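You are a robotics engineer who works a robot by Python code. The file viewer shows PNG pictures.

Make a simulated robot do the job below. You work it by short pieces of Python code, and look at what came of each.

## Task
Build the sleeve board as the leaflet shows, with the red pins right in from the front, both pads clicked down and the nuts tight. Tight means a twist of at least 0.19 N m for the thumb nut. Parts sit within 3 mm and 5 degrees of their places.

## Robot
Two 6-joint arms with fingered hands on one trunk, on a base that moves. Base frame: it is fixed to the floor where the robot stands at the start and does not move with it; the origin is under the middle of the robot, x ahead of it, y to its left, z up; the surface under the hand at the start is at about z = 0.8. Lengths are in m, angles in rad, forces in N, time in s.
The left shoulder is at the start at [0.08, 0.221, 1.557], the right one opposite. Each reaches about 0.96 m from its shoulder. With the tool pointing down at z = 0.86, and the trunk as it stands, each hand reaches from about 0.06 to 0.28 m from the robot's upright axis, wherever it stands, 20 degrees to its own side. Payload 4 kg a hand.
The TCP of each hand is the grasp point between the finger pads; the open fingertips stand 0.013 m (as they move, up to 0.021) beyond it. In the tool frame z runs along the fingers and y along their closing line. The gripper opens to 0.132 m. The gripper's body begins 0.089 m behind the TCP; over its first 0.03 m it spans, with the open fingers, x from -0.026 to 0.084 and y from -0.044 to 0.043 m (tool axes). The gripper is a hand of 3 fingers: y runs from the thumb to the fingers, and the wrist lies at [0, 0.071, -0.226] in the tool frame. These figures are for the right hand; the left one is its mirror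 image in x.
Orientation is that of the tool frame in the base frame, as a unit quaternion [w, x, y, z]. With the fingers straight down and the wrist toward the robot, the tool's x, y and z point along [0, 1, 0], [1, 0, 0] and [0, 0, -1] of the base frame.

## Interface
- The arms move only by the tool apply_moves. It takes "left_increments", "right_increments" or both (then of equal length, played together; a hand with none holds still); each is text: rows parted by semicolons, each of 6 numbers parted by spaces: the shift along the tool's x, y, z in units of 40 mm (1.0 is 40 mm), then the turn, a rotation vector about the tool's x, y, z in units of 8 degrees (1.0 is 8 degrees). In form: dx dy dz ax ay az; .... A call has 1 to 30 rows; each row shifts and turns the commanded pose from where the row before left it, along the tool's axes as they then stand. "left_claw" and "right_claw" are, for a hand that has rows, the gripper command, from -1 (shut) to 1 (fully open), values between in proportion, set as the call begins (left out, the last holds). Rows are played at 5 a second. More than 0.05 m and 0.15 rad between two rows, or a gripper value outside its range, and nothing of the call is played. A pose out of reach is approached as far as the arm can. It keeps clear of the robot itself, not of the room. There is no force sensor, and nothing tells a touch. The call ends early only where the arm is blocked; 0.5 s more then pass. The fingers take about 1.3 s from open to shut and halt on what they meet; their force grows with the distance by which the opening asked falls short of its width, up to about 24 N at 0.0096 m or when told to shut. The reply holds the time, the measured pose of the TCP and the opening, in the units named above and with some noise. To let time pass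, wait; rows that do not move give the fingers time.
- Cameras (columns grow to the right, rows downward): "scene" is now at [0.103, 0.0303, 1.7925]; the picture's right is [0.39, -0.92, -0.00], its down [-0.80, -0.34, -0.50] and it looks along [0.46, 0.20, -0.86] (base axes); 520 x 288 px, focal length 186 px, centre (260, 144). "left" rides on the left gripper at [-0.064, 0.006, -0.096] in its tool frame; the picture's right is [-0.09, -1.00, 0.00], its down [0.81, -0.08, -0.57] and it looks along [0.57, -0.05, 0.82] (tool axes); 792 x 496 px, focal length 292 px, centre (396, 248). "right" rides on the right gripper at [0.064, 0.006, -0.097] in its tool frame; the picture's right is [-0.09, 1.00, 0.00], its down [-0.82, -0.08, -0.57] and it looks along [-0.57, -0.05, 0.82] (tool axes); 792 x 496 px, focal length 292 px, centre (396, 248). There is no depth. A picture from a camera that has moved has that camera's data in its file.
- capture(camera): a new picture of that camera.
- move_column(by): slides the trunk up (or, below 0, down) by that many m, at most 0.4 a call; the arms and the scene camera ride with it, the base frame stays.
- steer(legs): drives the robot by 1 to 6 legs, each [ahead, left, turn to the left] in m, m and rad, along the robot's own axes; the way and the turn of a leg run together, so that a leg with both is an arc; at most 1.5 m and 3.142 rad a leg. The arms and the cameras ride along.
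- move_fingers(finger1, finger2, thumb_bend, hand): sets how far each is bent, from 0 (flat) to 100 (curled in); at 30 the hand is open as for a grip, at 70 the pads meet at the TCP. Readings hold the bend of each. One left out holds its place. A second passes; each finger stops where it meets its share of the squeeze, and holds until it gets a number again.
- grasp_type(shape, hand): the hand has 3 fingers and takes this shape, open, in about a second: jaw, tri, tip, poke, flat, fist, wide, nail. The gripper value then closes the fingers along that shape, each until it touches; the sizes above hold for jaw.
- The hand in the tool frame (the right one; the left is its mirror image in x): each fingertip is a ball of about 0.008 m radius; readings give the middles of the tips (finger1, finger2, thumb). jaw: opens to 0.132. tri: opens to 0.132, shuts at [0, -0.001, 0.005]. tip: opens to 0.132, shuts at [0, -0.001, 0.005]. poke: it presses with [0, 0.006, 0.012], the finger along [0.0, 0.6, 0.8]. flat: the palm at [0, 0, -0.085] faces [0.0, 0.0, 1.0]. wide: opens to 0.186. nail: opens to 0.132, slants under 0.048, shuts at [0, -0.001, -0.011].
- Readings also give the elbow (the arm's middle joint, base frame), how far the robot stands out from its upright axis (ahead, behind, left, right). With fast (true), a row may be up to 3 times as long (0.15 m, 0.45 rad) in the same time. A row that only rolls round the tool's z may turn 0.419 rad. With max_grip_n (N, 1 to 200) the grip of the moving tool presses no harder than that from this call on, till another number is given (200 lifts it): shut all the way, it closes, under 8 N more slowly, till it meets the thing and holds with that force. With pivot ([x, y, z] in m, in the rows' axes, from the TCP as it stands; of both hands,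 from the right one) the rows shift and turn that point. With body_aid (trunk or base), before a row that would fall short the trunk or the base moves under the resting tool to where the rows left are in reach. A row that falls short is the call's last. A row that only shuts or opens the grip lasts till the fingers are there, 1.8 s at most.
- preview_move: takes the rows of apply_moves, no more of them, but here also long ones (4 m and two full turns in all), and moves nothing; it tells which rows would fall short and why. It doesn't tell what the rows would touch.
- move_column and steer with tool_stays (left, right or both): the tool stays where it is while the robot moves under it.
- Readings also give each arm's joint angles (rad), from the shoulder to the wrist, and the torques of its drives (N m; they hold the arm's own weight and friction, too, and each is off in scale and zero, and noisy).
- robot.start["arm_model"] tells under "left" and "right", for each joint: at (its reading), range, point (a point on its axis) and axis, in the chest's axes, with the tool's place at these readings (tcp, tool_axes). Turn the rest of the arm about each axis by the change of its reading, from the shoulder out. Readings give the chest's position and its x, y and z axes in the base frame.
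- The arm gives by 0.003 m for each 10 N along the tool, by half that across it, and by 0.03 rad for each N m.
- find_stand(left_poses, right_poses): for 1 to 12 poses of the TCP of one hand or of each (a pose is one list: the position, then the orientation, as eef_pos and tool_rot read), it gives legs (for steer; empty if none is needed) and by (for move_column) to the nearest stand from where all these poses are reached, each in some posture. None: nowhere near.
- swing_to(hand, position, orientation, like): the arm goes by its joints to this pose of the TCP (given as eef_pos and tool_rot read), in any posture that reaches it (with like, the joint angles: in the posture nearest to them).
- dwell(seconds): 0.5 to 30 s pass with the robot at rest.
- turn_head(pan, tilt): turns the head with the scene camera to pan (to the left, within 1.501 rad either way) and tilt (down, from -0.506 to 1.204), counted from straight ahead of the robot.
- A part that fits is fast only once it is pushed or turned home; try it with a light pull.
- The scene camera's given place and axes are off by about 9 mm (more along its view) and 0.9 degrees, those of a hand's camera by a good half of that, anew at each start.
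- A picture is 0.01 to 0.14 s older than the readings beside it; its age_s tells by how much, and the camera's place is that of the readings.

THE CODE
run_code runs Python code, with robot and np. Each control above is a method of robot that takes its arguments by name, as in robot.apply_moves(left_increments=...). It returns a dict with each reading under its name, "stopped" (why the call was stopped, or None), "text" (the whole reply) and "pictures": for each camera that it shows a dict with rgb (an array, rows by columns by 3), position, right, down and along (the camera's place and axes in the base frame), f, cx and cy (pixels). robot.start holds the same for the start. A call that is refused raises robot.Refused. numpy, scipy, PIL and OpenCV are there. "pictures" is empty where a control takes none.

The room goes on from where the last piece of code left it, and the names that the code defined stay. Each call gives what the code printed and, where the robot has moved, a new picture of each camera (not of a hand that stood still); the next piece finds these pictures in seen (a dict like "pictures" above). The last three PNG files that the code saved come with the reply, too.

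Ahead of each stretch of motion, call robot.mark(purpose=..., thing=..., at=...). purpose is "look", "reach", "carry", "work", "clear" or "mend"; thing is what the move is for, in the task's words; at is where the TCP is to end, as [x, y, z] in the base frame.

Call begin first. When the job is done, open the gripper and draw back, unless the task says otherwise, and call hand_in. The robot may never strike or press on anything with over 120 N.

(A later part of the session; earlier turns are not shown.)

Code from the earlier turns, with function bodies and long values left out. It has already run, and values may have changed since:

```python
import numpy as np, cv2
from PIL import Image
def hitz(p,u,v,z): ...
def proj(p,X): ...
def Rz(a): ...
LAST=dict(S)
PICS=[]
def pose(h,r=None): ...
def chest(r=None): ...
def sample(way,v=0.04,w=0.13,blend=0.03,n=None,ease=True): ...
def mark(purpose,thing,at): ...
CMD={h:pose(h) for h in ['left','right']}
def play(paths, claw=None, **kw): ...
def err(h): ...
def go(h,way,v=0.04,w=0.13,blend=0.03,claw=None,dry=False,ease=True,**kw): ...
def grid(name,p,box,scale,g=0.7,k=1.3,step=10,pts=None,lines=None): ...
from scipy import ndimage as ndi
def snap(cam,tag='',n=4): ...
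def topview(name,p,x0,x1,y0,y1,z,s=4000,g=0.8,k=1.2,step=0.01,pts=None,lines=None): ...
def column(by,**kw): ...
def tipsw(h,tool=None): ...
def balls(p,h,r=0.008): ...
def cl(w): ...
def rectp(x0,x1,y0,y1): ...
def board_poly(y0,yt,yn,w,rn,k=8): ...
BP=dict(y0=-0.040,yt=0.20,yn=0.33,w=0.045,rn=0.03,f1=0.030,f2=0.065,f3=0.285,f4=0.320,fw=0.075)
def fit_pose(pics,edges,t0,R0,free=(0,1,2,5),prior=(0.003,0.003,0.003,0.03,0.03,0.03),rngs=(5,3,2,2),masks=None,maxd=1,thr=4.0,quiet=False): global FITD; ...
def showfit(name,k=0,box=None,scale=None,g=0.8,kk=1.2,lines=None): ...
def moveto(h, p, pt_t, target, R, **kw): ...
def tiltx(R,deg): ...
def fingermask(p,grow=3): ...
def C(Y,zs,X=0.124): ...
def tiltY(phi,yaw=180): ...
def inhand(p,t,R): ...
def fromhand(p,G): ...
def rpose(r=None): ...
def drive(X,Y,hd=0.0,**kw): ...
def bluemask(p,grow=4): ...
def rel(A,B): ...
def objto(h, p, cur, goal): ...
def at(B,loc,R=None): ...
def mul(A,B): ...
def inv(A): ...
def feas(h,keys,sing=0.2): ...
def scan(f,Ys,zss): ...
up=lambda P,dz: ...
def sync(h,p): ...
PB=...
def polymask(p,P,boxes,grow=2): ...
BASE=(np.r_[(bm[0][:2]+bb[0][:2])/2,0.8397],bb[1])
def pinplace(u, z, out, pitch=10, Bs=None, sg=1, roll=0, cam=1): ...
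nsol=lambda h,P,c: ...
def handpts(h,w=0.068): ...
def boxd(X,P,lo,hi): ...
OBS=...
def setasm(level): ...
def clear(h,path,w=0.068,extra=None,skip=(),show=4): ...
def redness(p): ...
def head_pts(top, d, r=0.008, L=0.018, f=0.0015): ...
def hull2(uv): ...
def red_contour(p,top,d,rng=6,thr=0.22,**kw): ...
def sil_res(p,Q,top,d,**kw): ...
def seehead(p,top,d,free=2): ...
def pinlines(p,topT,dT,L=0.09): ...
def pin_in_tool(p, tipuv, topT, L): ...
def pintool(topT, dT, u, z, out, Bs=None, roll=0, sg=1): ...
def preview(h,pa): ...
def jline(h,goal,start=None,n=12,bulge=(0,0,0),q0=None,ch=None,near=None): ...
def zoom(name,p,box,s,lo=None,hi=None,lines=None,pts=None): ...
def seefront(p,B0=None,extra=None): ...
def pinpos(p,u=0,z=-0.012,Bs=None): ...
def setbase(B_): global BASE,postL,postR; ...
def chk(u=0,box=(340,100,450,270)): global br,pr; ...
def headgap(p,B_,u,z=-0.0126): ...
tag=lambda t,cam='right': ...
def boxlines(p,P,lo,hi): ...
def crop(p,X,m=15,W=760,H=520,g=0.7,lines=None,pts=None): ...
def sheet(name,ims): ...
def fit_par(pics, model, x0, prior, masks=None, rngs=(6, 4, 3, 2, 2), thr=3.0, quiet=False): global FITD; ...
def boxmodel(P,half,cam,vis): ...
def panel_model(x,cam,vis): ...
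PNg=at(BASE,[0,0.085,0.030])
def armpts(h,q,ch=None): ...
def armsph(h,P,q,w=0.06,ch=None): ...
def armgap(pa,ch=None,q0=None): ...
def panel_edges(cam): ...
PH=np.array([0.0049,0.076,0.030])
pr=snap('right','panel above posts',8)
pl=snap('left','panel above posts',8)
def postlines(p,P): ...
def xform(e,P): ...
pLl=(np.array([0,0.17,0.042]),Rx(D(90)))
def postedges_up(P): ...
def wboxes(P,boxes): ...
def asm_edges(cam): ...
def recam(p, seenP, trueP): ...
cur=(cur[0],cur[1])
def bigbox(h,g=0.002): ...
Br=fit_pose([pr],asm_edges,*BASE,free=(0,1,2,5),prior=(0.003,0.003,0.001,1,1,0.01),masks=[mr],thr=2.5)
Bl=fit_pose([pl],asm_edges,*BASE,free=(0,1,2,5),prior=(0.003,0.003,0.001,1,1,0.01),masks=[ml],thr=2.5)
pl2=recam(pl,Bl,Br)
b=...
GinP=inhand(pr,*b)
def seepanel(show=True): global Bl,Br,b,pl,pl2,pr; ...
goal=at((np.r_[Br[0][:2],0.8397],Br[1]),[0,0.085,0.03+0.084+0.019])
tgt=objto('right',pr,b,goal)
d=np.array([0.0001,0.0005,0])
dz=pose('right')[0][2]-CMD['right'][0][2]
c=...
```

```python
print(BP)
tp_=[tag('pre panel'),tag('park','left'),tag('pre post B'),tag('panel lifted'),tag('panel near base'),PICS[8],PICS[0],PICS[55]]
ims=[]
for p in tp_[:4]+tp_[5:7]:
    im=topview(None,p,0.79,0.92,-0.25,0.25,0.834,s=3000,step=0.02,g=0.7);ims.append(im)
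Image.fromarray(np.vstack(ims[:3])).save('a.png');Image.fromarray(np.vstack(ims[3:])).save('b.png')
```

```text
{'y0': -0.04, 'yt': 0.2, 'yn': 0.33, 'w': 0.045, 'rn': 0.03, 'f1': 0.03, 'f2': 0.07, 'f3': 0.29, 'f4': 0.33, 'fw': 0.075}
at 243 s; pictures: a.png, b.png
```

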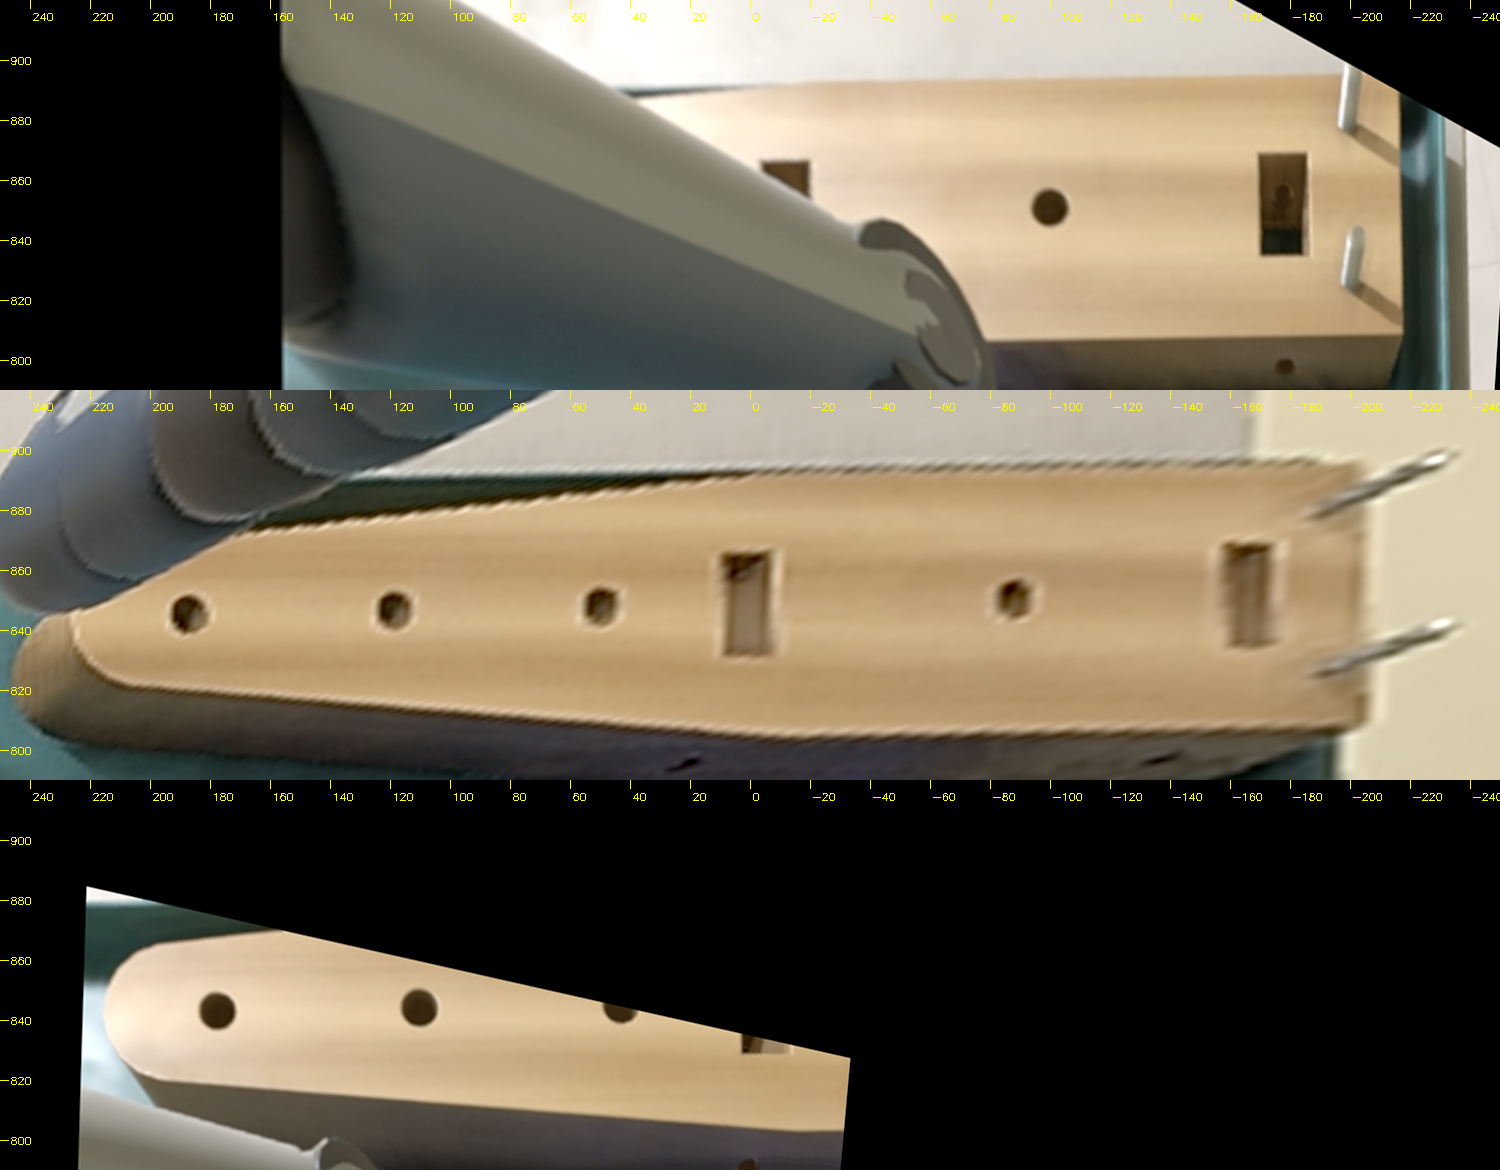

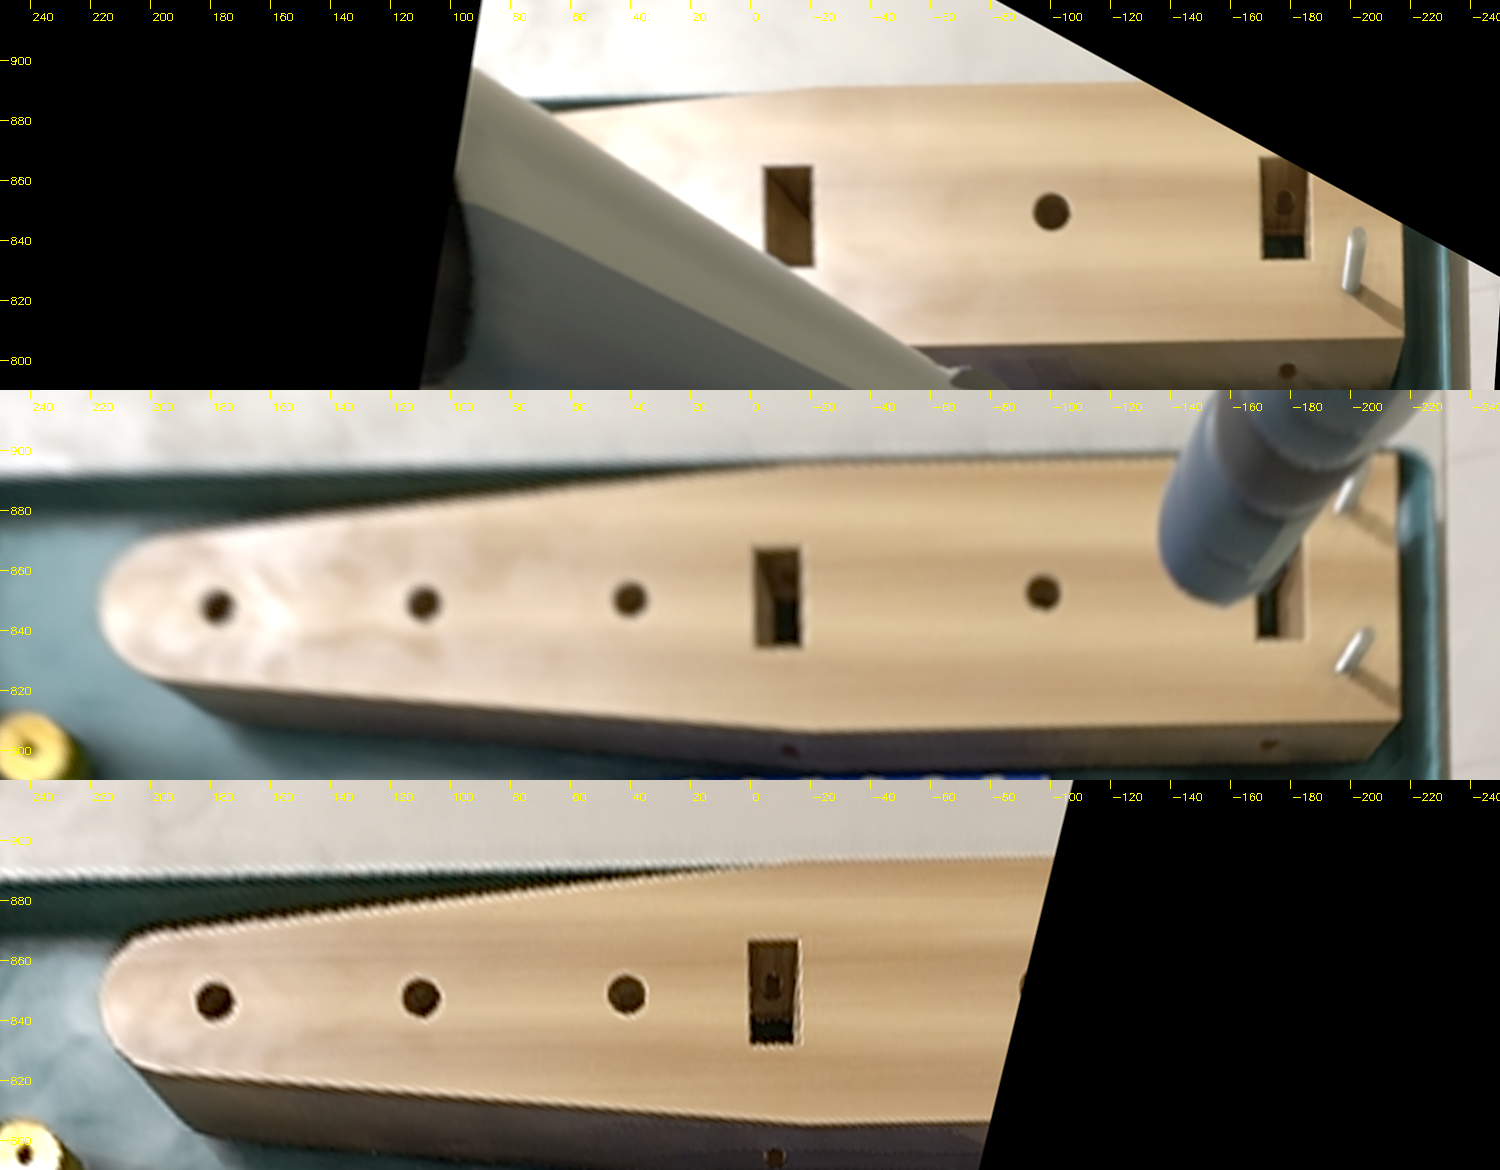

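```python
def seg(a,b,n,tr=0.04): a=np.array(a,float);b=np.array(b,float);t=np.linspace(tr,1-tr,n)[:,None];return a+(b-a)*t,np.tile((b-a)/np.linalg.norm(b-a),(n,1))
def top_local(P,cam=None):
    # P: dict; returns points, tangents, visibility (cam local)
    X=[];T=[];V=[];poly=board_poly(P['y0'],P['yt'],P['yn'],P['w'],P['rn'])
    for k,(a,b_) in enumerate(zip(poly,poly[1:]+poly[:1])):
        n_=[30,60,60][k] if k<3 else (60 if k>=len(poly)-2 else 3)
        x,t=seg([*a,0],[*b_,0],n_);X.append(x);T.append(t);V.append(np.ones(n_,bool))
        x,t=seg([*a,-P['t']],[*b_,-P['t']],n_);X.append(x);T.append(t)
        tt=np.subtract(b_,a);V.append(np.full(n_,cam is not None and np.array([tt[1],-tt[0]])@(cam[:2]-np.array(a))>0.02*np.linalg.norm(tt)))
    for u in (0,0.17):
        c=rectp(-P['mw'],P['mw'],u-P['mt'],u+P['mt'])
        for a,b_ in zip(c,list(c[1:])+[c[0]]):
            x,t=seg([*a,0],[*b_,0],12,0.12);X.append(x);T.append(t);V.append(np.ones(12,bool))
    a=np.linspace(0,2*np.pi,24,endpoint=False)
    for u in P['h']:
        X.append(np.c_[P['hr']*np.cos(a),u+P['hr']*np.sin(a),0*a]);T.append(np.c_[-np.sin(a),np.cos(a),0*a]);V.append(np.ones(24,bool))
    return np.vstack(X),np.vstack(T),np.concatenate(V)
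def mkTP(x): return dict(t=x[3],y0=x[4],yt=x[5],yn=x[6],w=x[7],rn=x[8],h=list(x[9:13]),hr=x[13],mw=x[14],mt=x[15])
def top_model(x,cam,vis):
    F=(np.array([x[0],x[1],0.804+x[3]]),Rz(x[2]));X,T,V=top_local(mkTP(x),F[1].T@(cam-F[0]) if vis else None)
    return F[0]+X@F[1].T,T@F[1].T,V
use=[tp_[0],tp_[2],tp_[3],tp_[5],tp_[6],tp_[1]]
mks=[fingermask(p,5)|bluemask(p) for p in use]
x0=[0.856,-0.178,0.02,0.028,-0.04,0.17,0.375,0.045,0.025,0.08,0.22,0.29,0.36,0.0063,0.0176,0.0086]
xt=fit_par(use,top_model,x0,[0.005,0.005,0.02,0.005]+[0.003,0.02,0.005,0.002,0.003]+[0.005]*4+[0.001]*3,masks=mks,rngs=(8,6,4,3,2,2))
showfit('a.png',k=3);showfit('b.png',k=0);showfit('c.png',k=1)
```

```text
x [ 0.8575 -0.1779  0.0169  0.0244 -0.0404  0.1618  0.375   0.0451  0.0245  0.0801  0.2201  0.2898  0.3598  0.006   0.0181  0.0083] n 2101 inl 1484 med 0.45 sd [0.12 0.1  0.57 0.11 0.17 1.84 0.55 0.11 0.24 0.23 0.36 0.24 0.28 0.1  0.13 0.1 ]
at 243 s; pictures: a.png, b.png, c.png
```

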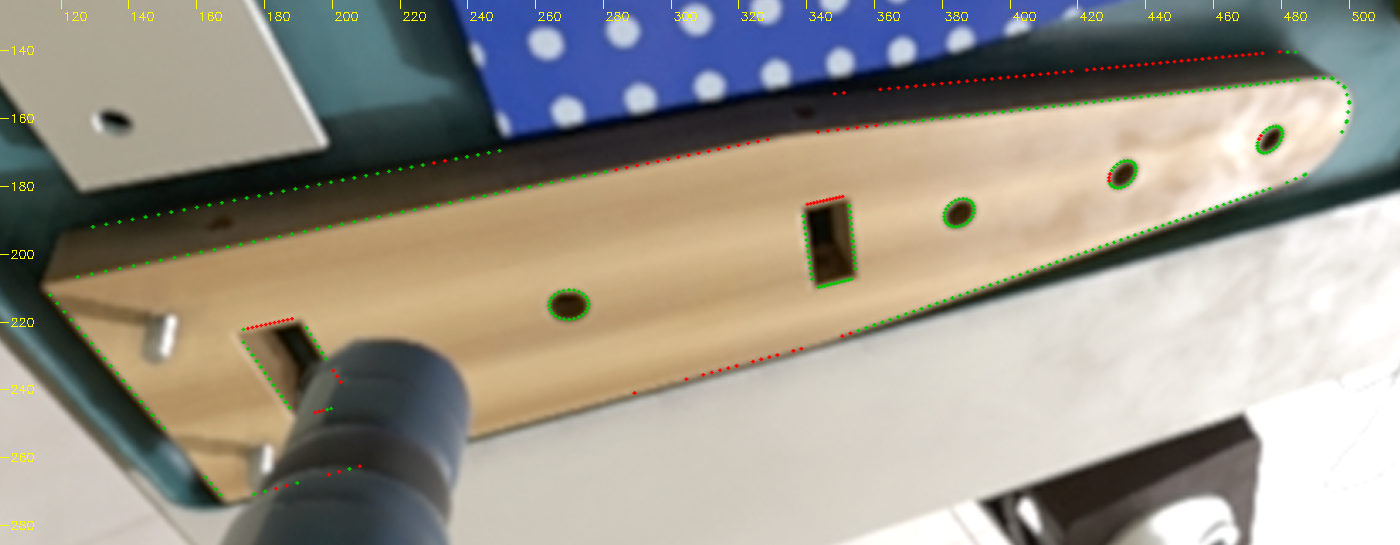

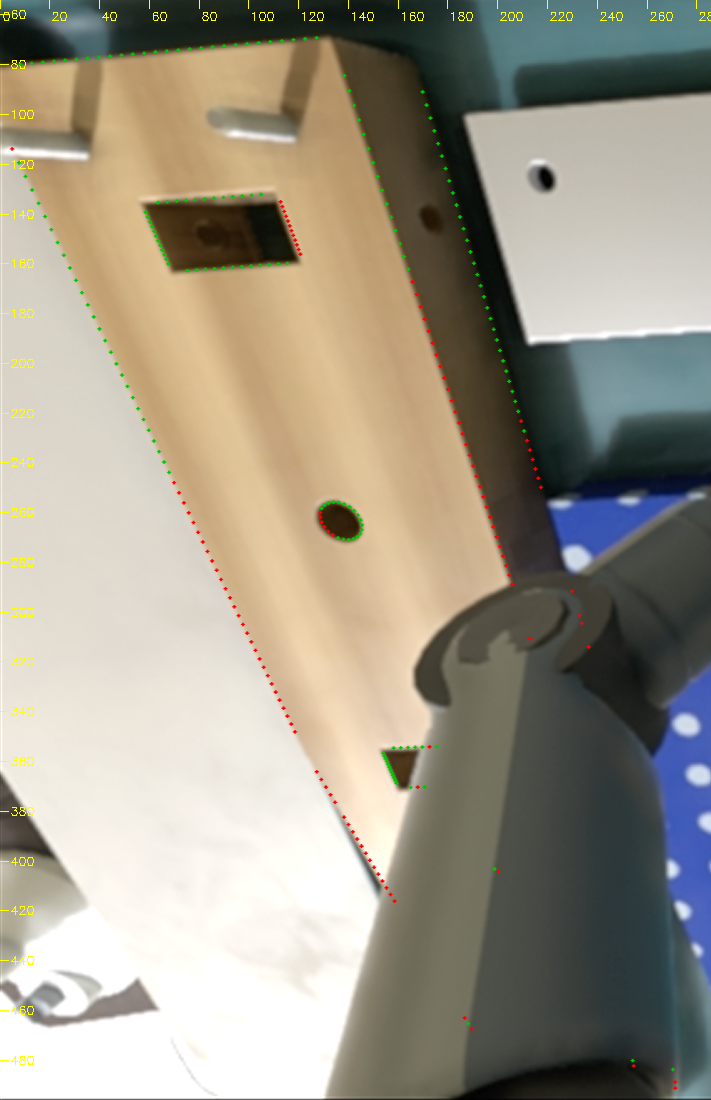

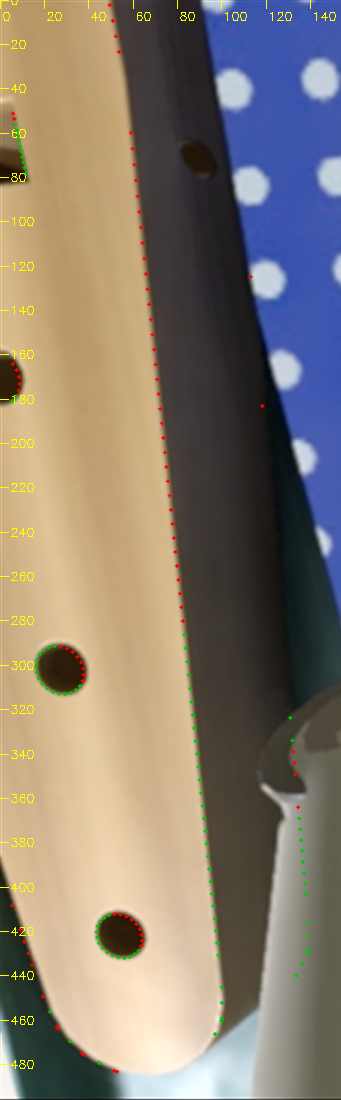

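```python
TB=(np.array([xt[0],xt[1],0.829]),Rz(xt[2]));TP=dict(t=0.025,y0=-0.04,yt=0.16,yn=0.375,w=0.045,rn=0.025,h=[0.08,0.22,0.29,0.36],hr=0.0063,mw=0.0176,mt=0.0086)
pk_=tag('park','left');pb_=tag('panel near base');pn_=tag('panel near base','left');pq=tag('post A near mortise')
print([ (p['id'],p['position'].round(3)) for p in (pk_,pb_,pn_,pq)])
sheet('a.png',[crop(pk_,np.array([[0.78,0.3,0.8],[0.93,0.3,0.83],[0.93,-0.22,0.83],[0.78,-0.22,0.8]])),crop(pq,np.array([[0.78,0.3,0.8],[0.93,0.3,0.83],[0.93,0.05,0.83],[0.78,0.05,0.8]])),crop(pb_,np.array([[0.78,0.3,0.8],[0.93,0.3,0.83],[0.93,0.1,0.83],[0.78,0.1,0.8]])),crop(PICS[3],np.array([[0.78,0.3,0.8],[0.93,0.3,0.83],[0.93,0.2,0.83],[0.78,0.2,0.8]]))] if False else [crop(pk_,np.array([[0.78,0.3,0.8],[0.93,0.3,0.83],[0.93,-0.22,0.83],[0.78,-0.22,0.8]])),crop(pq,np.array([[0.78,0.3,0.8],[0.93,0.3,0.83],[0.93,0.05,0.83],[0.78,0.05,0.8]])),crop(pb_,np.array([[0.78,0.3,0.8],[0.93,0.3,0.83],[0.93,0.1,0.83],[0.78,0.1,0.8]])),crop(PICS[4],np.array([[0.78,0.2,0.8],[0.93,0.2,0.83],[0.93,-0.22,0.83],[0.78,-0.22,0.8]]))])
```

```text
[(146, array([0.591, 0.468, 1.108])), (150, array([0.661, 0.19 , 1.005])), (151, array([0.597, 0.832, 1.11 ])), (99, array([0.639, 0.436, 1.068]))]
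[478, 191, 726, 445] 2.047
[50, 0, 268, 226] 2.301
[0, 0, 261, 363] 1.433
[453, 170, 677, 423] 2.055
at 243 s; pictures: a.png
```

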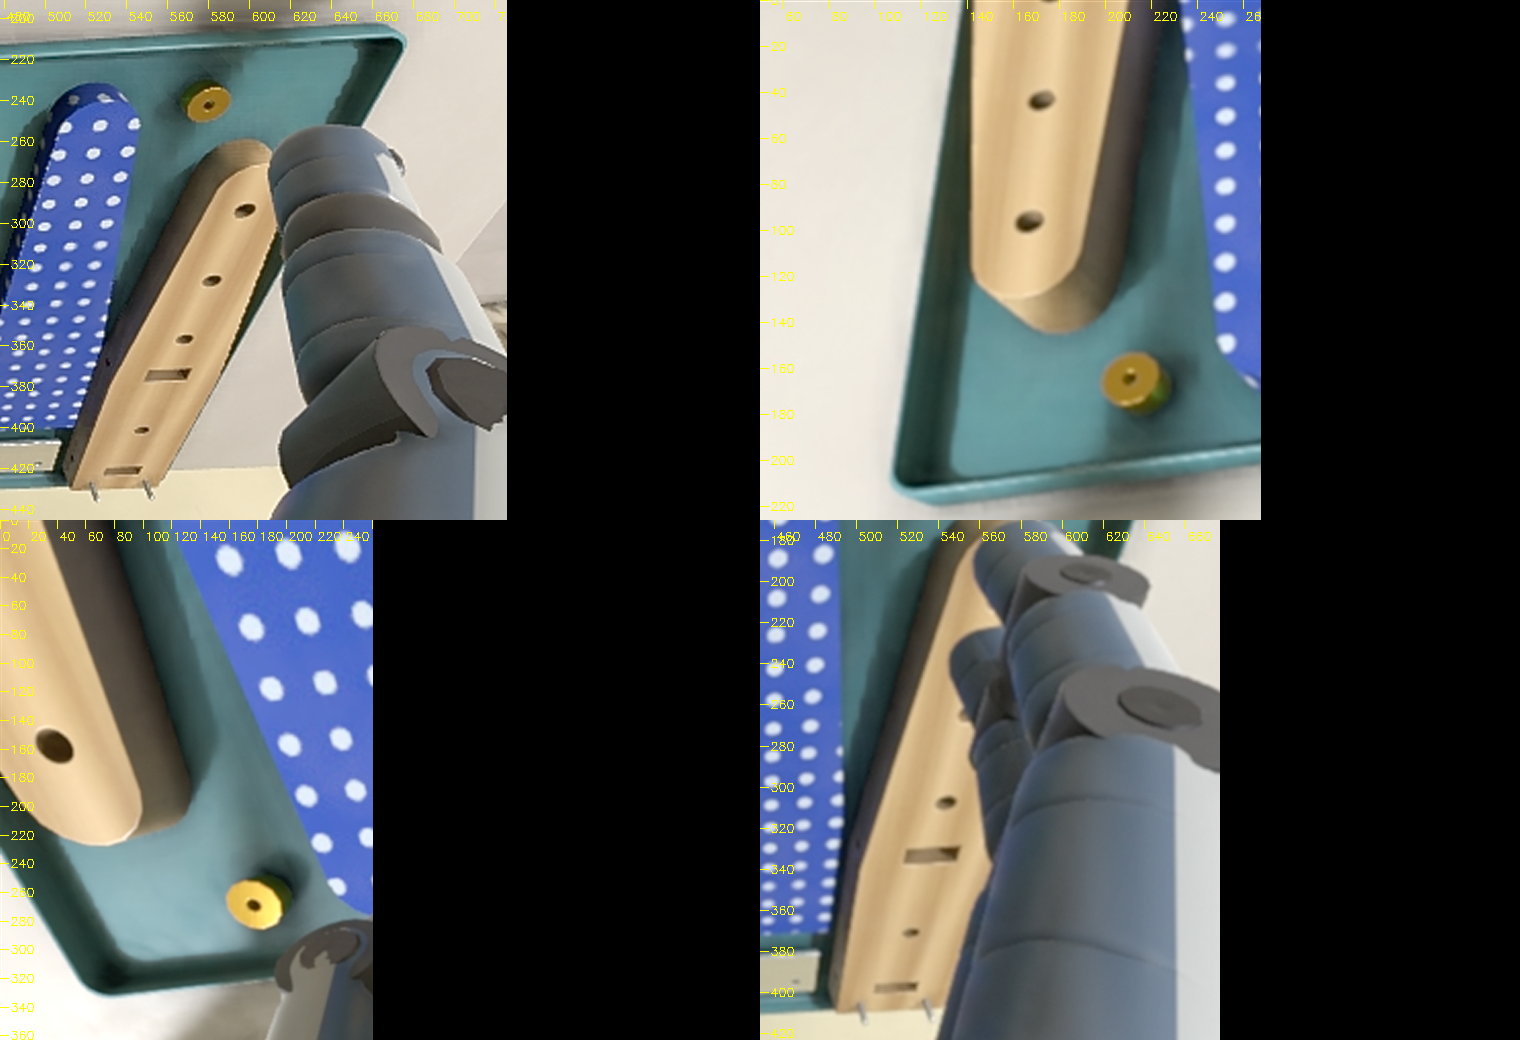

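```python
def rim_pts(p,y0,y1,n=25):
    # outer silhouette of the back rim: last dark/teal pixel before the bright table
    out=[]
    g=p['rgb'].astype(np.float32).sum(2)
    for y in np.linspace(y0,y1,n):
        xs=np.arange(0.895,0.935,0.0002)-0.017*y;uv=proj(p,np.c_[xs,np.full(len(xs),y),np.full(len(xs),0.82)])
        if uv.min()<1 or uv[:,0].max()>790 or uv[:,1].max()>494: continue
        v=ndi.map_coordinates(g,[uv[:,1],uv[:,0]],order=1);hi=np.median(v[-30:]);lo=np.percentile(v,10)
        if hi-lo<120: continue
        k=np.nonzero(v<(hi+lo)/2)[0][-1];out.append((uv[k],xs[k]+0.017*y))
    return out
for p,(a,b_) in ((pk_,(0.22,0.27)),(pq,(0.12,0.27)),(pb_,(0.235,0.27)),(PICS[8],(0.1,0.25)),(PICS[0],(0.1,0.25)),(tag('pre post B'),(0.16,0.25)),(tag('pin before hole 1'),(0.24,0.27)),(tag('at panel'),(0.0,0.2))):
    o=rim_pts(p,a,b_)
    if o:
        X=np.median([x for u,x in o]);c=p['position'];print(p['id'],len(o),'X at z=.82: %.4f'%X,'slope dX/dz %.2f'%(-(X-0.017*0.2-c[0])/(c[2]-0.82)),np.std([x for u,x in o]).round(4))
im1=topview(None,pq,0.86,0.94,0.12,0.31,0.82,s=6000,g=0.6);im2=topview(None,pk_,0.86,0.94,0.12,0.31,0.82,s=6000,g=0.6);im3=topview(None,pb_,0.86,0.94,0.12,0.31,0.82,s=6000,g=0.6)
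Image.fromarray(np.vstack([im1,im2,im3])).save('a.png')
```

```text
146 24 X at z=.82: 0.9080 slope dX/dz -1.09 0.0072
99 25 X at z=.82: 0.9082 slope dX/dz -1.08 0.0001
8 25 X at z=.82: 0.9090 slope dX/dz -0.89 0.0002
0 25 X at z=.82: 0.9094 slope dX/dz -1.29 0.0002
117 25 X at z=.82: 0.9040 slope dX/dz -5.59 0.0002
at 243 s; pictures: a.png
```

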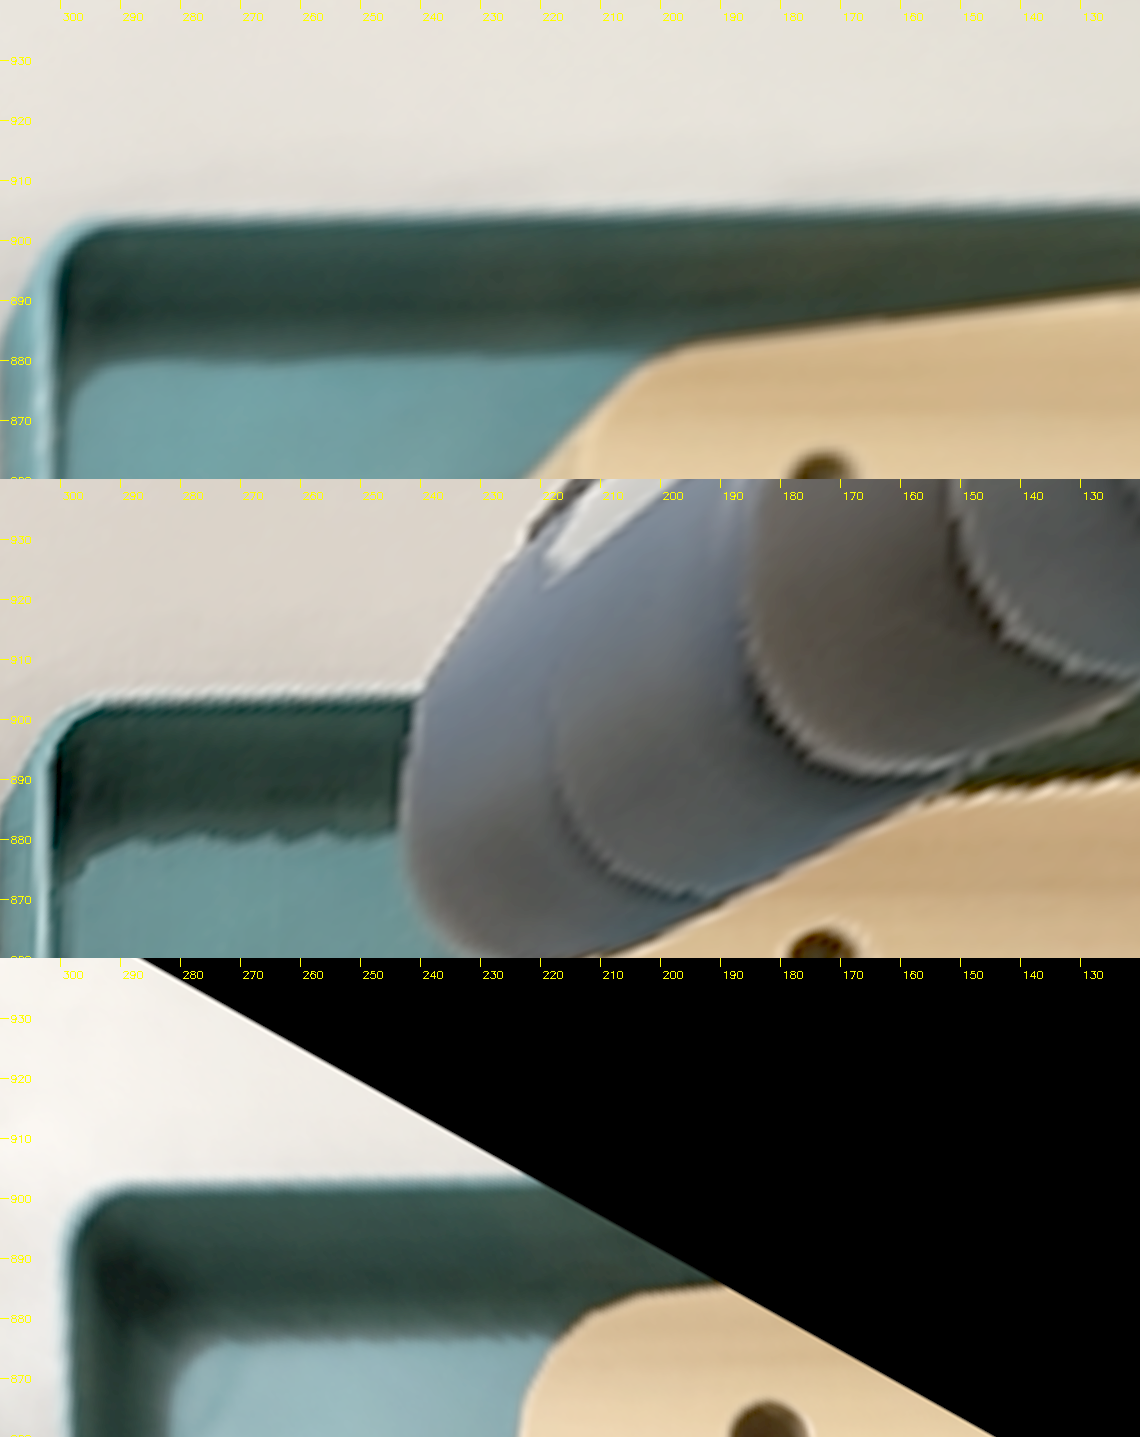

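```python
setbase((BASE[0]+[-0.0017,0,0],BASE[1]))
Rg=tiltx(tiltY(-18),-0.8);GT=(np.array([0,0.153,-0.0118])-Rg@[0,-0.0004,0.0042],Rg)
pkT=mul(TB,GT);TBg=at(BASE,[0,0,0.109]);pgT=mul(TBg,GT);print(pkT[0],pgT[0])
scan(lambda Y,zs:feas('right',[(*up(pkT,0.05),C(Y,zs)),(*pkT,C(Y,zs))]),np.arange(-0.10,0.2,0.04),[1.30,1.34,1.38])
scan(lambda Y,zs:feas('right',[(*up(pgT,0.06),C(Y,zs)),(*pgT,C(Y,zs))]),np.arange(0.28,0.6,0.04),[1.30,1.34,1.38])
for Y in (-0.02,0.02,0.06): print(Y,nsol('right',pkT,C(Y,1.38)),nsol('right',pkT,C(Y,1.34)))
for Y in (0.38,0.42,0.46): print(Y,nsol('right',pgT,C(Y,1.38)),nsol('right',up(pgT,0.06),C(Y,1.38)))
print(chest()[0],rpose()[0])
```

```text
[ 0.8545 -0.0236  0.8212] [0.6549 0.5788 0.9409]
       -0.10  -0.06  -0.02   0.02   0.06   0.10   0.14   0.18
 1.30    .      .    0.27p  0.23p  0.19p  0.15p  0.11p  0.07p
 1.34    .      .   -0.05p  0.26p  0.22p  0.17p  0.13p  0.09p
 1.38    .      .      .      .    0.20p  0.20p  0.16p  0.11p
        0.28   0.32   0.36   0.40   0.44   0.48   0.52   0.56
 1.30 -0.06p  0.35p  0.29n  0.24p  0.21p  0.19n  0.17p  0.16p
 1.34    .    0.37p  0.35p  0.31n  0.28n  0.26n  0.24p  0.24p
 1.38    .    0.23n  0.42p  0.38n  0.35n  0.33p  0.32p  0.32p
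-0.02 [] [([-0.46, 0.99, 0.0, 0.3, -0.7, -0.85, -2.46], 0.27), ([-0.46, 1.08, 0.0, 0.12, -0.76, -0.78, -2.37], 0.08)]
0.02 [] [([-0.4, 0.82, 0.0, 0.63, -0.6, -0.95, -2.64], 0.36)]
0.06 [([-0.34, 0.8, 0.0, 0.55, -0.62, -0.83, -2.63], 0.37)] [([-0.34, 0.74, 0.0, 0.78, -0.54, -0.97, -2.75], 0.25)]
0.38 [([-0.9, 0.74, 0.0, 1.02, -0.7, -1.5, -2.4], 0.51)] [([-0.9, 0.77, 0.0, 1.13, -0.7, -1.61, -2.5], 0.4)]
0.42 [([-0.86, 0.64, 0.0, 1.2, -0.69, -1.53, -2.49], 0.47)] [([-0.86, 0.68, 0.0, 1.3, -0.69, -1.65, -2.58], 0.36)]
0.46 [([-0.81, 0.55, 0.0, 1.35, -0.67, -1.55, -2.56], 0.44)] [([-0.81, 0.6, 0.0, 1.45, -0.67, -1.67, -2.65], 0.34)]
[0.1269 0.2862 1.3797] [0.1251 0.2853 0.    ]
at 243 s; pictures: none, as the robot has not moved
```

```python
c=CMD['right']
mark('clear','panel',up(c,0.11)[0])
r=play({'right':[c,up(c,0.001),up(c,0.012),up(c,0.035),up(c,0.065),up(c,0.092),up(c,0.108)]},{'right':cl(0.04)})
pr=snap('right','panel placed',8);pl=snap('left','panel placed',8);prP,plP=pr,pl
mark('reach','top board',pkT[0])
r=drive(0.127,0.085,0.0)
pr=snap('right','x',4);pl=snap('left','over posts',8);sync('right',pr);sync('left',pl)
del OBS['panel']
hovT=up(pkT,0.035)
way=[(np.array([0.74,0.17,0.96]),pkT[1]),(hovT[0]+[-0.004,0.015,0.02],pkT[1]),hovT]
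pa=sample([CMD['right']]+way);clear('right',pa,w=0.096,skip=('topb',))
r=go('right',way,claw=cl(0.096),max_grip_n=24)
pr=snap('right','pre top board',8)
def top_edges(cam):
    X,T,V=top_local(TP,cam);return list(zip(X[V],T[V]))
b=fit_pose([pr],top_edges,*TB,free=(0,1,2,5),prior=(0.003,0.003,0.001,1,1,0.01),masks=[fingermask(pr,5)|bluemask(pr)],thr=2.5);showfit('a.png',lines=balls(pr,'right'));print(LAST['right_fingertips'])
mr=fingermask(prP)|bluemask(prP)|ndi.binary_dilation(redness(prP)>0.3,iterations=3)|polymask(prP,PNg,bigbox(PH))
Br=fit_pose([prP],asm_edges,*BASE,free=(0,1,2,5),prior=(0.003,0.003,0.001,1,1,0.01),masks=[mr],thr=2.5);rel(Br,BASE)
grid('b.png',prP,(290,0,500,400),2.6,g=0.6,lines=boxlines(prP,at(Br,[0,0.085,0.03]),-PH,PH))
```

```text
robot [0.1256 0.0854] -0.29 None
left at [0.5961 0.5726 1.0244] meas-cmd mm [-2.3  5.5 -1.5] deg [-0.1  -0.02  0.42] w 0.1569 q [0.719, 0.314, 0.0, 2.053, 0.525, -1.817, 2.564]
right at [0.6584 0.3128 0.9958] meas-cmd mm [1.4 7.6 0.4] deg [-0.15 -0.15  0.49] w 0.0405 q [-0.908, 0.833, 0.0, 1.038, -0.623, -1.606, -2.442]
clear [('tray', 17, 12.0, 5), ('table', 39, 12.0, 5), ('leaflet', 87, 1.0, 12), ('ten0', 108, 0.0, 5)]
right n 13 unreach 0 min margin 0.19 max jump 0.08 end [-0.3   0.7   0.    0.85 -0.51 -0.98 -2.81]
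right at [ 0.8541 -0.0248  0.8584] meas-cmd mm [-0.4 -1.2  2.2] deg [ 0.19 -0.02 -0.05] w 0.0972 q [-0.304, 0.677, 0.0, 0.901, -0.503, -1.004, -2.822]
fit d mm [-1.13 -0.57  1.09] deg [0.   0.   0.02] n 222 inl 205 med 0.15 sd [0.12 0.1  0.14 0.78]
[[0.0116, 0.0564, 0.0062], [-0.0123, 0.0559, 0.005], [0.0004, -0.0573, 0.0053]]
fit d mm [-0.01  0.79 -0.41] deg [ 0.    0.   -0.05] n 844 inl 551 med 0.44 sd [0.06 0.08 0.23 0.65]
rel mm [ 0.   0.8 -0.4] deg [ 0.    0.   -0.05]
at 252 s; pictures: scene, right, left, a.png, b.png
```

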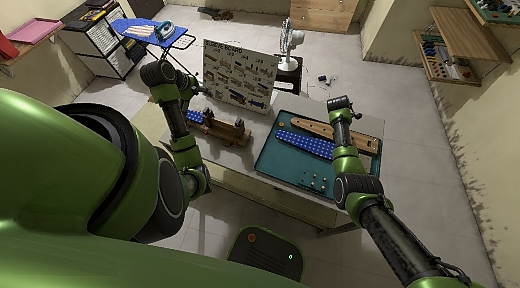

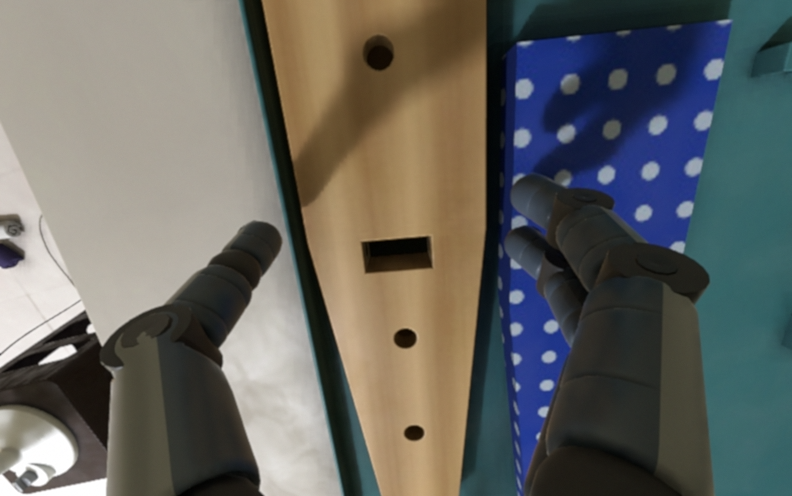

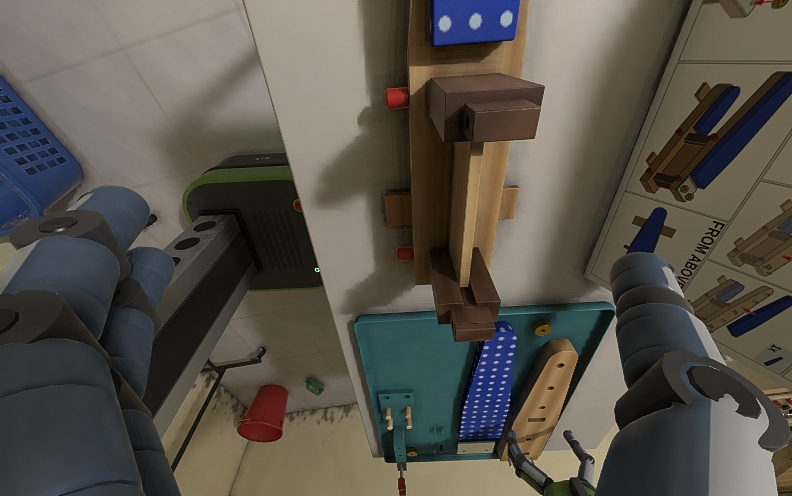

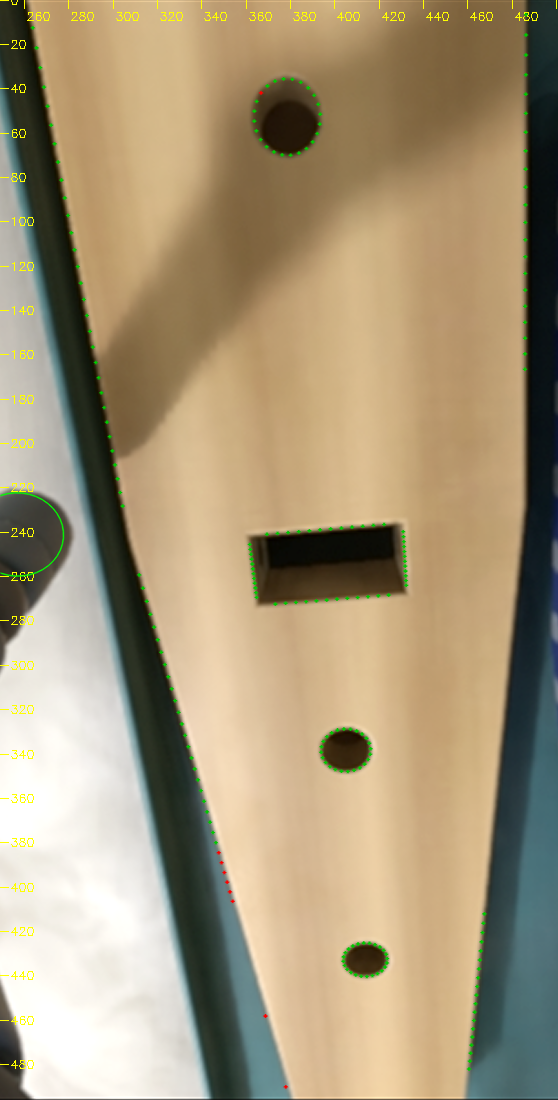

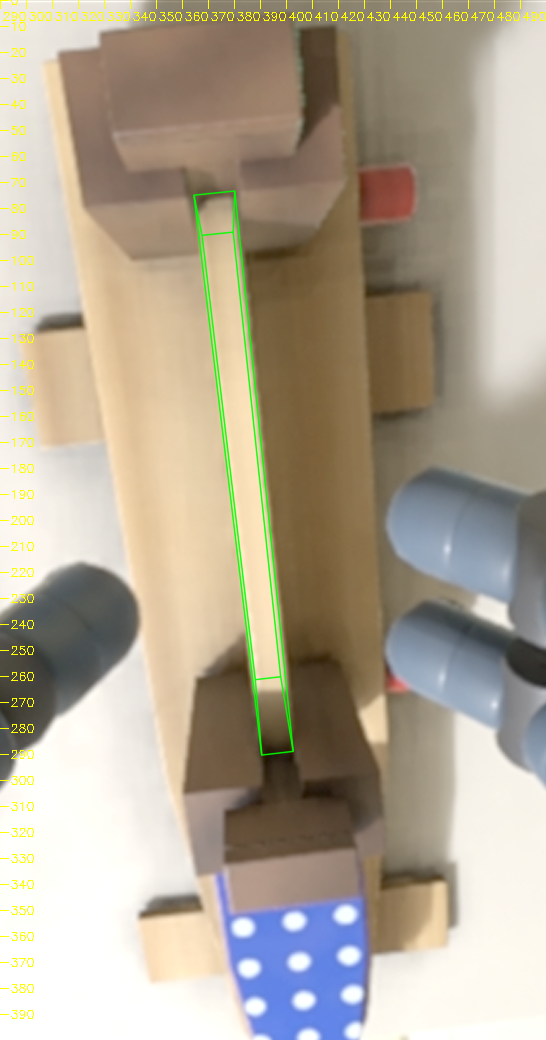

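```python
TBs=b
for nm,uv,z in (('rim outer',(277.5,180),0.817),('rim inner',(283,180),0.817),('board back',(295.5,180),0.830),('board front',(486,180),0.830),('pad bottom',(499,200),0.805),('pad top',(511,200),0.825)):
    X=hitz(pr,*uv,z);print(nm,((X-TBs[0])@TBs[1]*1e3).round(1))
g=pr['rgb'].astype(int)
print([(x,g[180,x].tolist()) for x in range(272,298,1)])
print([(x,g[160,x].tolist()) for x in range(494,518,1)])
grid('a.png',pr,(230,150,330,260),9,g=0.6,lines=balls(pr,'right'));grid('b.png',pr,(470,150,570,270),8,g=0.55,lines=balls(pr,'right'))
print(((tipsw('right',pr['tool'])-TBs[0])@TBs[1]*1e3).round(1))
```

```text
rim outer [ 58.7 128.3 -13.1]
rim inner [ 55.9 128.6 -13.1]
board back [ 44.8 128.5  -0.1]
board front [-45.3 136.5  -0.1]
pad bottom [-59.8 150.8 -25.1]
pad top [-59.2 147.9  -5.1]
[(272, [140, 137, 131]), (273, [139, 138, 132]), (274, [135, 138, 134]), (275, [118, 130, 128]), (276, [89, 112, 112]), (277, [67, 95, 97]), (278, [52, 80, 82]), (279, [37, 58, 59]), (280, [22, 36, 34]), (281, [15, 24, 19]), (282, [17, 22, 15]), (283, [16, 20, 12]), (284, [17, 21, 12]), (285, [18, 21, 13]), (286, [18, 22, 14]), (287, [17, 21, 13]), (288, [16, 19, 12]), (289, [13, 16, 9]), (290, [11, 14, 8]), (291, [9, 12, 6]), (292, [7, 10, 4]), (293, [8, 8, 2]), (294, [15, 11, 1]), (295, [42, 32, 16]), (296, [72, 55, 33]), (297, [85, 64, 39])]
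[(494, [4, 8, 10]), (495, [4, 8, 9]), (496, [4, 8, 10]), (497, [4, 7, 9]), (498, [4, 8, 11]), (499, [3, 6, 14]), (500, [3, 7, 19]), (501, [4, 6, 23]), (502, [3, 7, 26]), (503, [3, 8, 31]), (504, [8, 14, 44]), (505, [17, 24, 60]), (506, [20, 29, 69]), (507, [19, 29, 71]), (508, [19, 29, 72]), (509, [20, 29, 73]), (510, [19, 29, 73]), (511, [19, 29, 74]), (512, [18, 30, 78]), (513, [22, 37, 93]), (514, [31, 48, 112]), (515, [33, 51, 121]), (516, [32, 50, 123]), (517, [33, 50, 125])]
[[-55.7 140.7  26.9]
 [-55.1 163.8  20.7]
 [ 58.  151.   22.7]]
at 252 s; pictures: a.png, b.png
```

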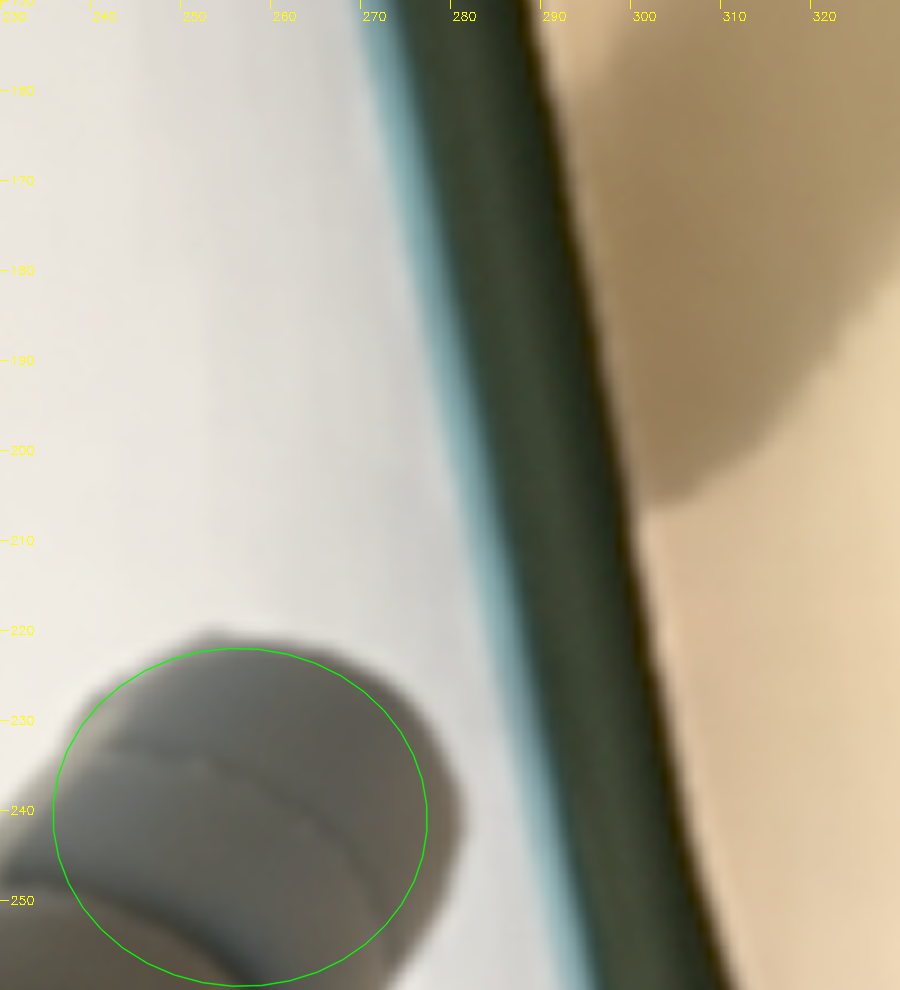

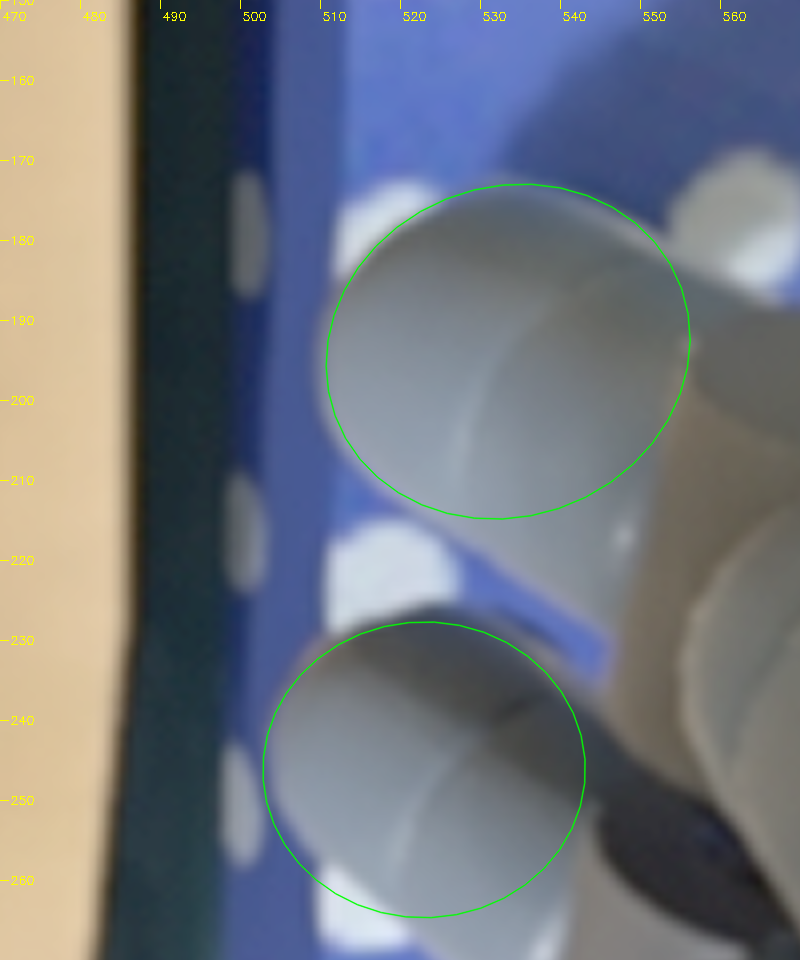

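```python
def tipsin(h,p,F): return ((tipsw(h,p['tool'])-F[0])@F[1]*1e3).round(1)
Rg=tiltx(tiltY(-18),-0.5)
G1=(np.array([0.0473,0.26,-0.0095])-Rg@[0,-0.0487,0.005],Rg)
P=mul(TBs,G1);t1=moveto('right',pr,[0,0,0],*up(P,0.024))
mark('reach','top board (make room for the fingers)',P[0])
r=go('right',[t1],claw=cl(0.080),v=0.03)
pr=snap('right','pre top board taper',8)
def seetop(p,F,free=(0,1,2,5),prior=(0.003,0.003,0.001,0.01,0.01,0.01),**kw):
    return fit_pose([p],top_edges,*F,free=free,prior=prior,masks=[fingermask(p,5)|bluemask(p)],thr=2.5,**kw)
TBs=seetop(pr,TBs);print(tipsin('right',pr,TBs))
```

```text
right n 6 unreach 0 min margin 0.22 max jump 0.14 end [-0.47  0.96  0.    0.32 -0.72 -0.85 -2.44]
right at [0.85   0.0851 0.8481] meas-cmd mm [-0.5  0.4  0.7] deg [ 0.07 -0.04  0.26] w 0.0804 q [-0.469, 0.876, 0.0, 0.497, -0.665, -0.915, -2.519]
fit d mm [ 0.9  -0.14 -0.26] deg [ 0.    0.   -0.07] n 146 inl 135 med 0.33 sd [0.33 0.08 0.16 1.46]
[[-51.9 250.8  17.2]
 [-51.7 273.1  10.7]
 [ 45.8 262.7  13.9]]
at 254 s; pictures: scene, right
```

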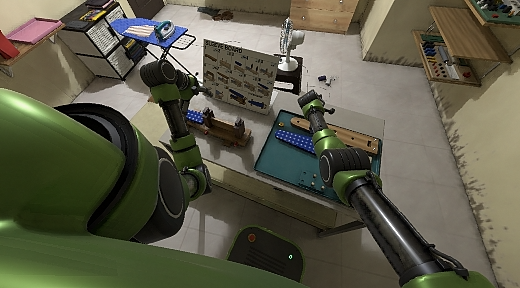

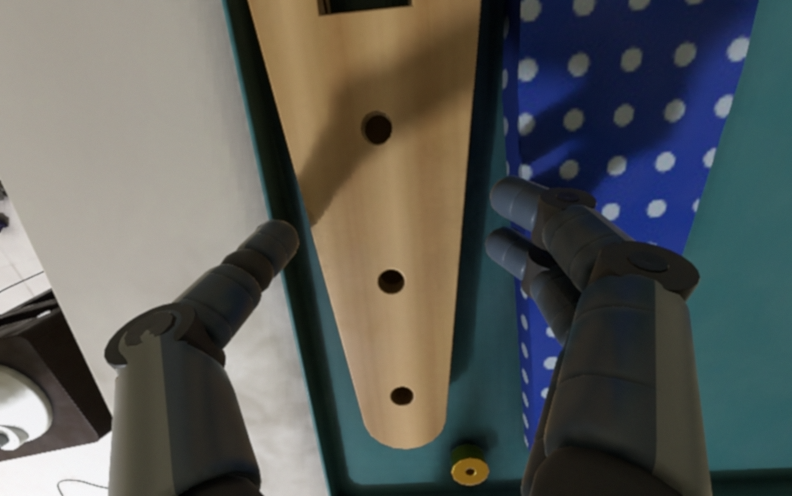

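```python
c=CMD['right']
r=play({'right':[(c[0]+[0.0014,0,0],c[1])]})
r=column(-0.023);err('right');print(chest()[0])
pr=snap('right','in gaps',8)
TB2=seetop(pr,TBs);print(tipsin('right',pr,TB2))
```

```text
right at [0.8514 0.0854 0.825 ] meas-cmd mm [-0.4  0.7  0.6] deg [ 0.13 -0.13  0.27] w 0.0804 q [-0.469, 0.89, 0.0, 0.471, -0.67, -0.904, -2.51]
[0.1288 0.0869 1.3573]
fit d mm [-0.67  0.33  0.09] deg [ 0.    0.   -0.07] n 139 inl 97 med 0.5 sd [0.36 0.17 0.2  1.52]
[[-50.  250.9  -6.1]
 [-49.7 273.2 -12.6]
 [ 47.8 262.8  -9.5]]
at 256 s; pictures: scene, right, left
```

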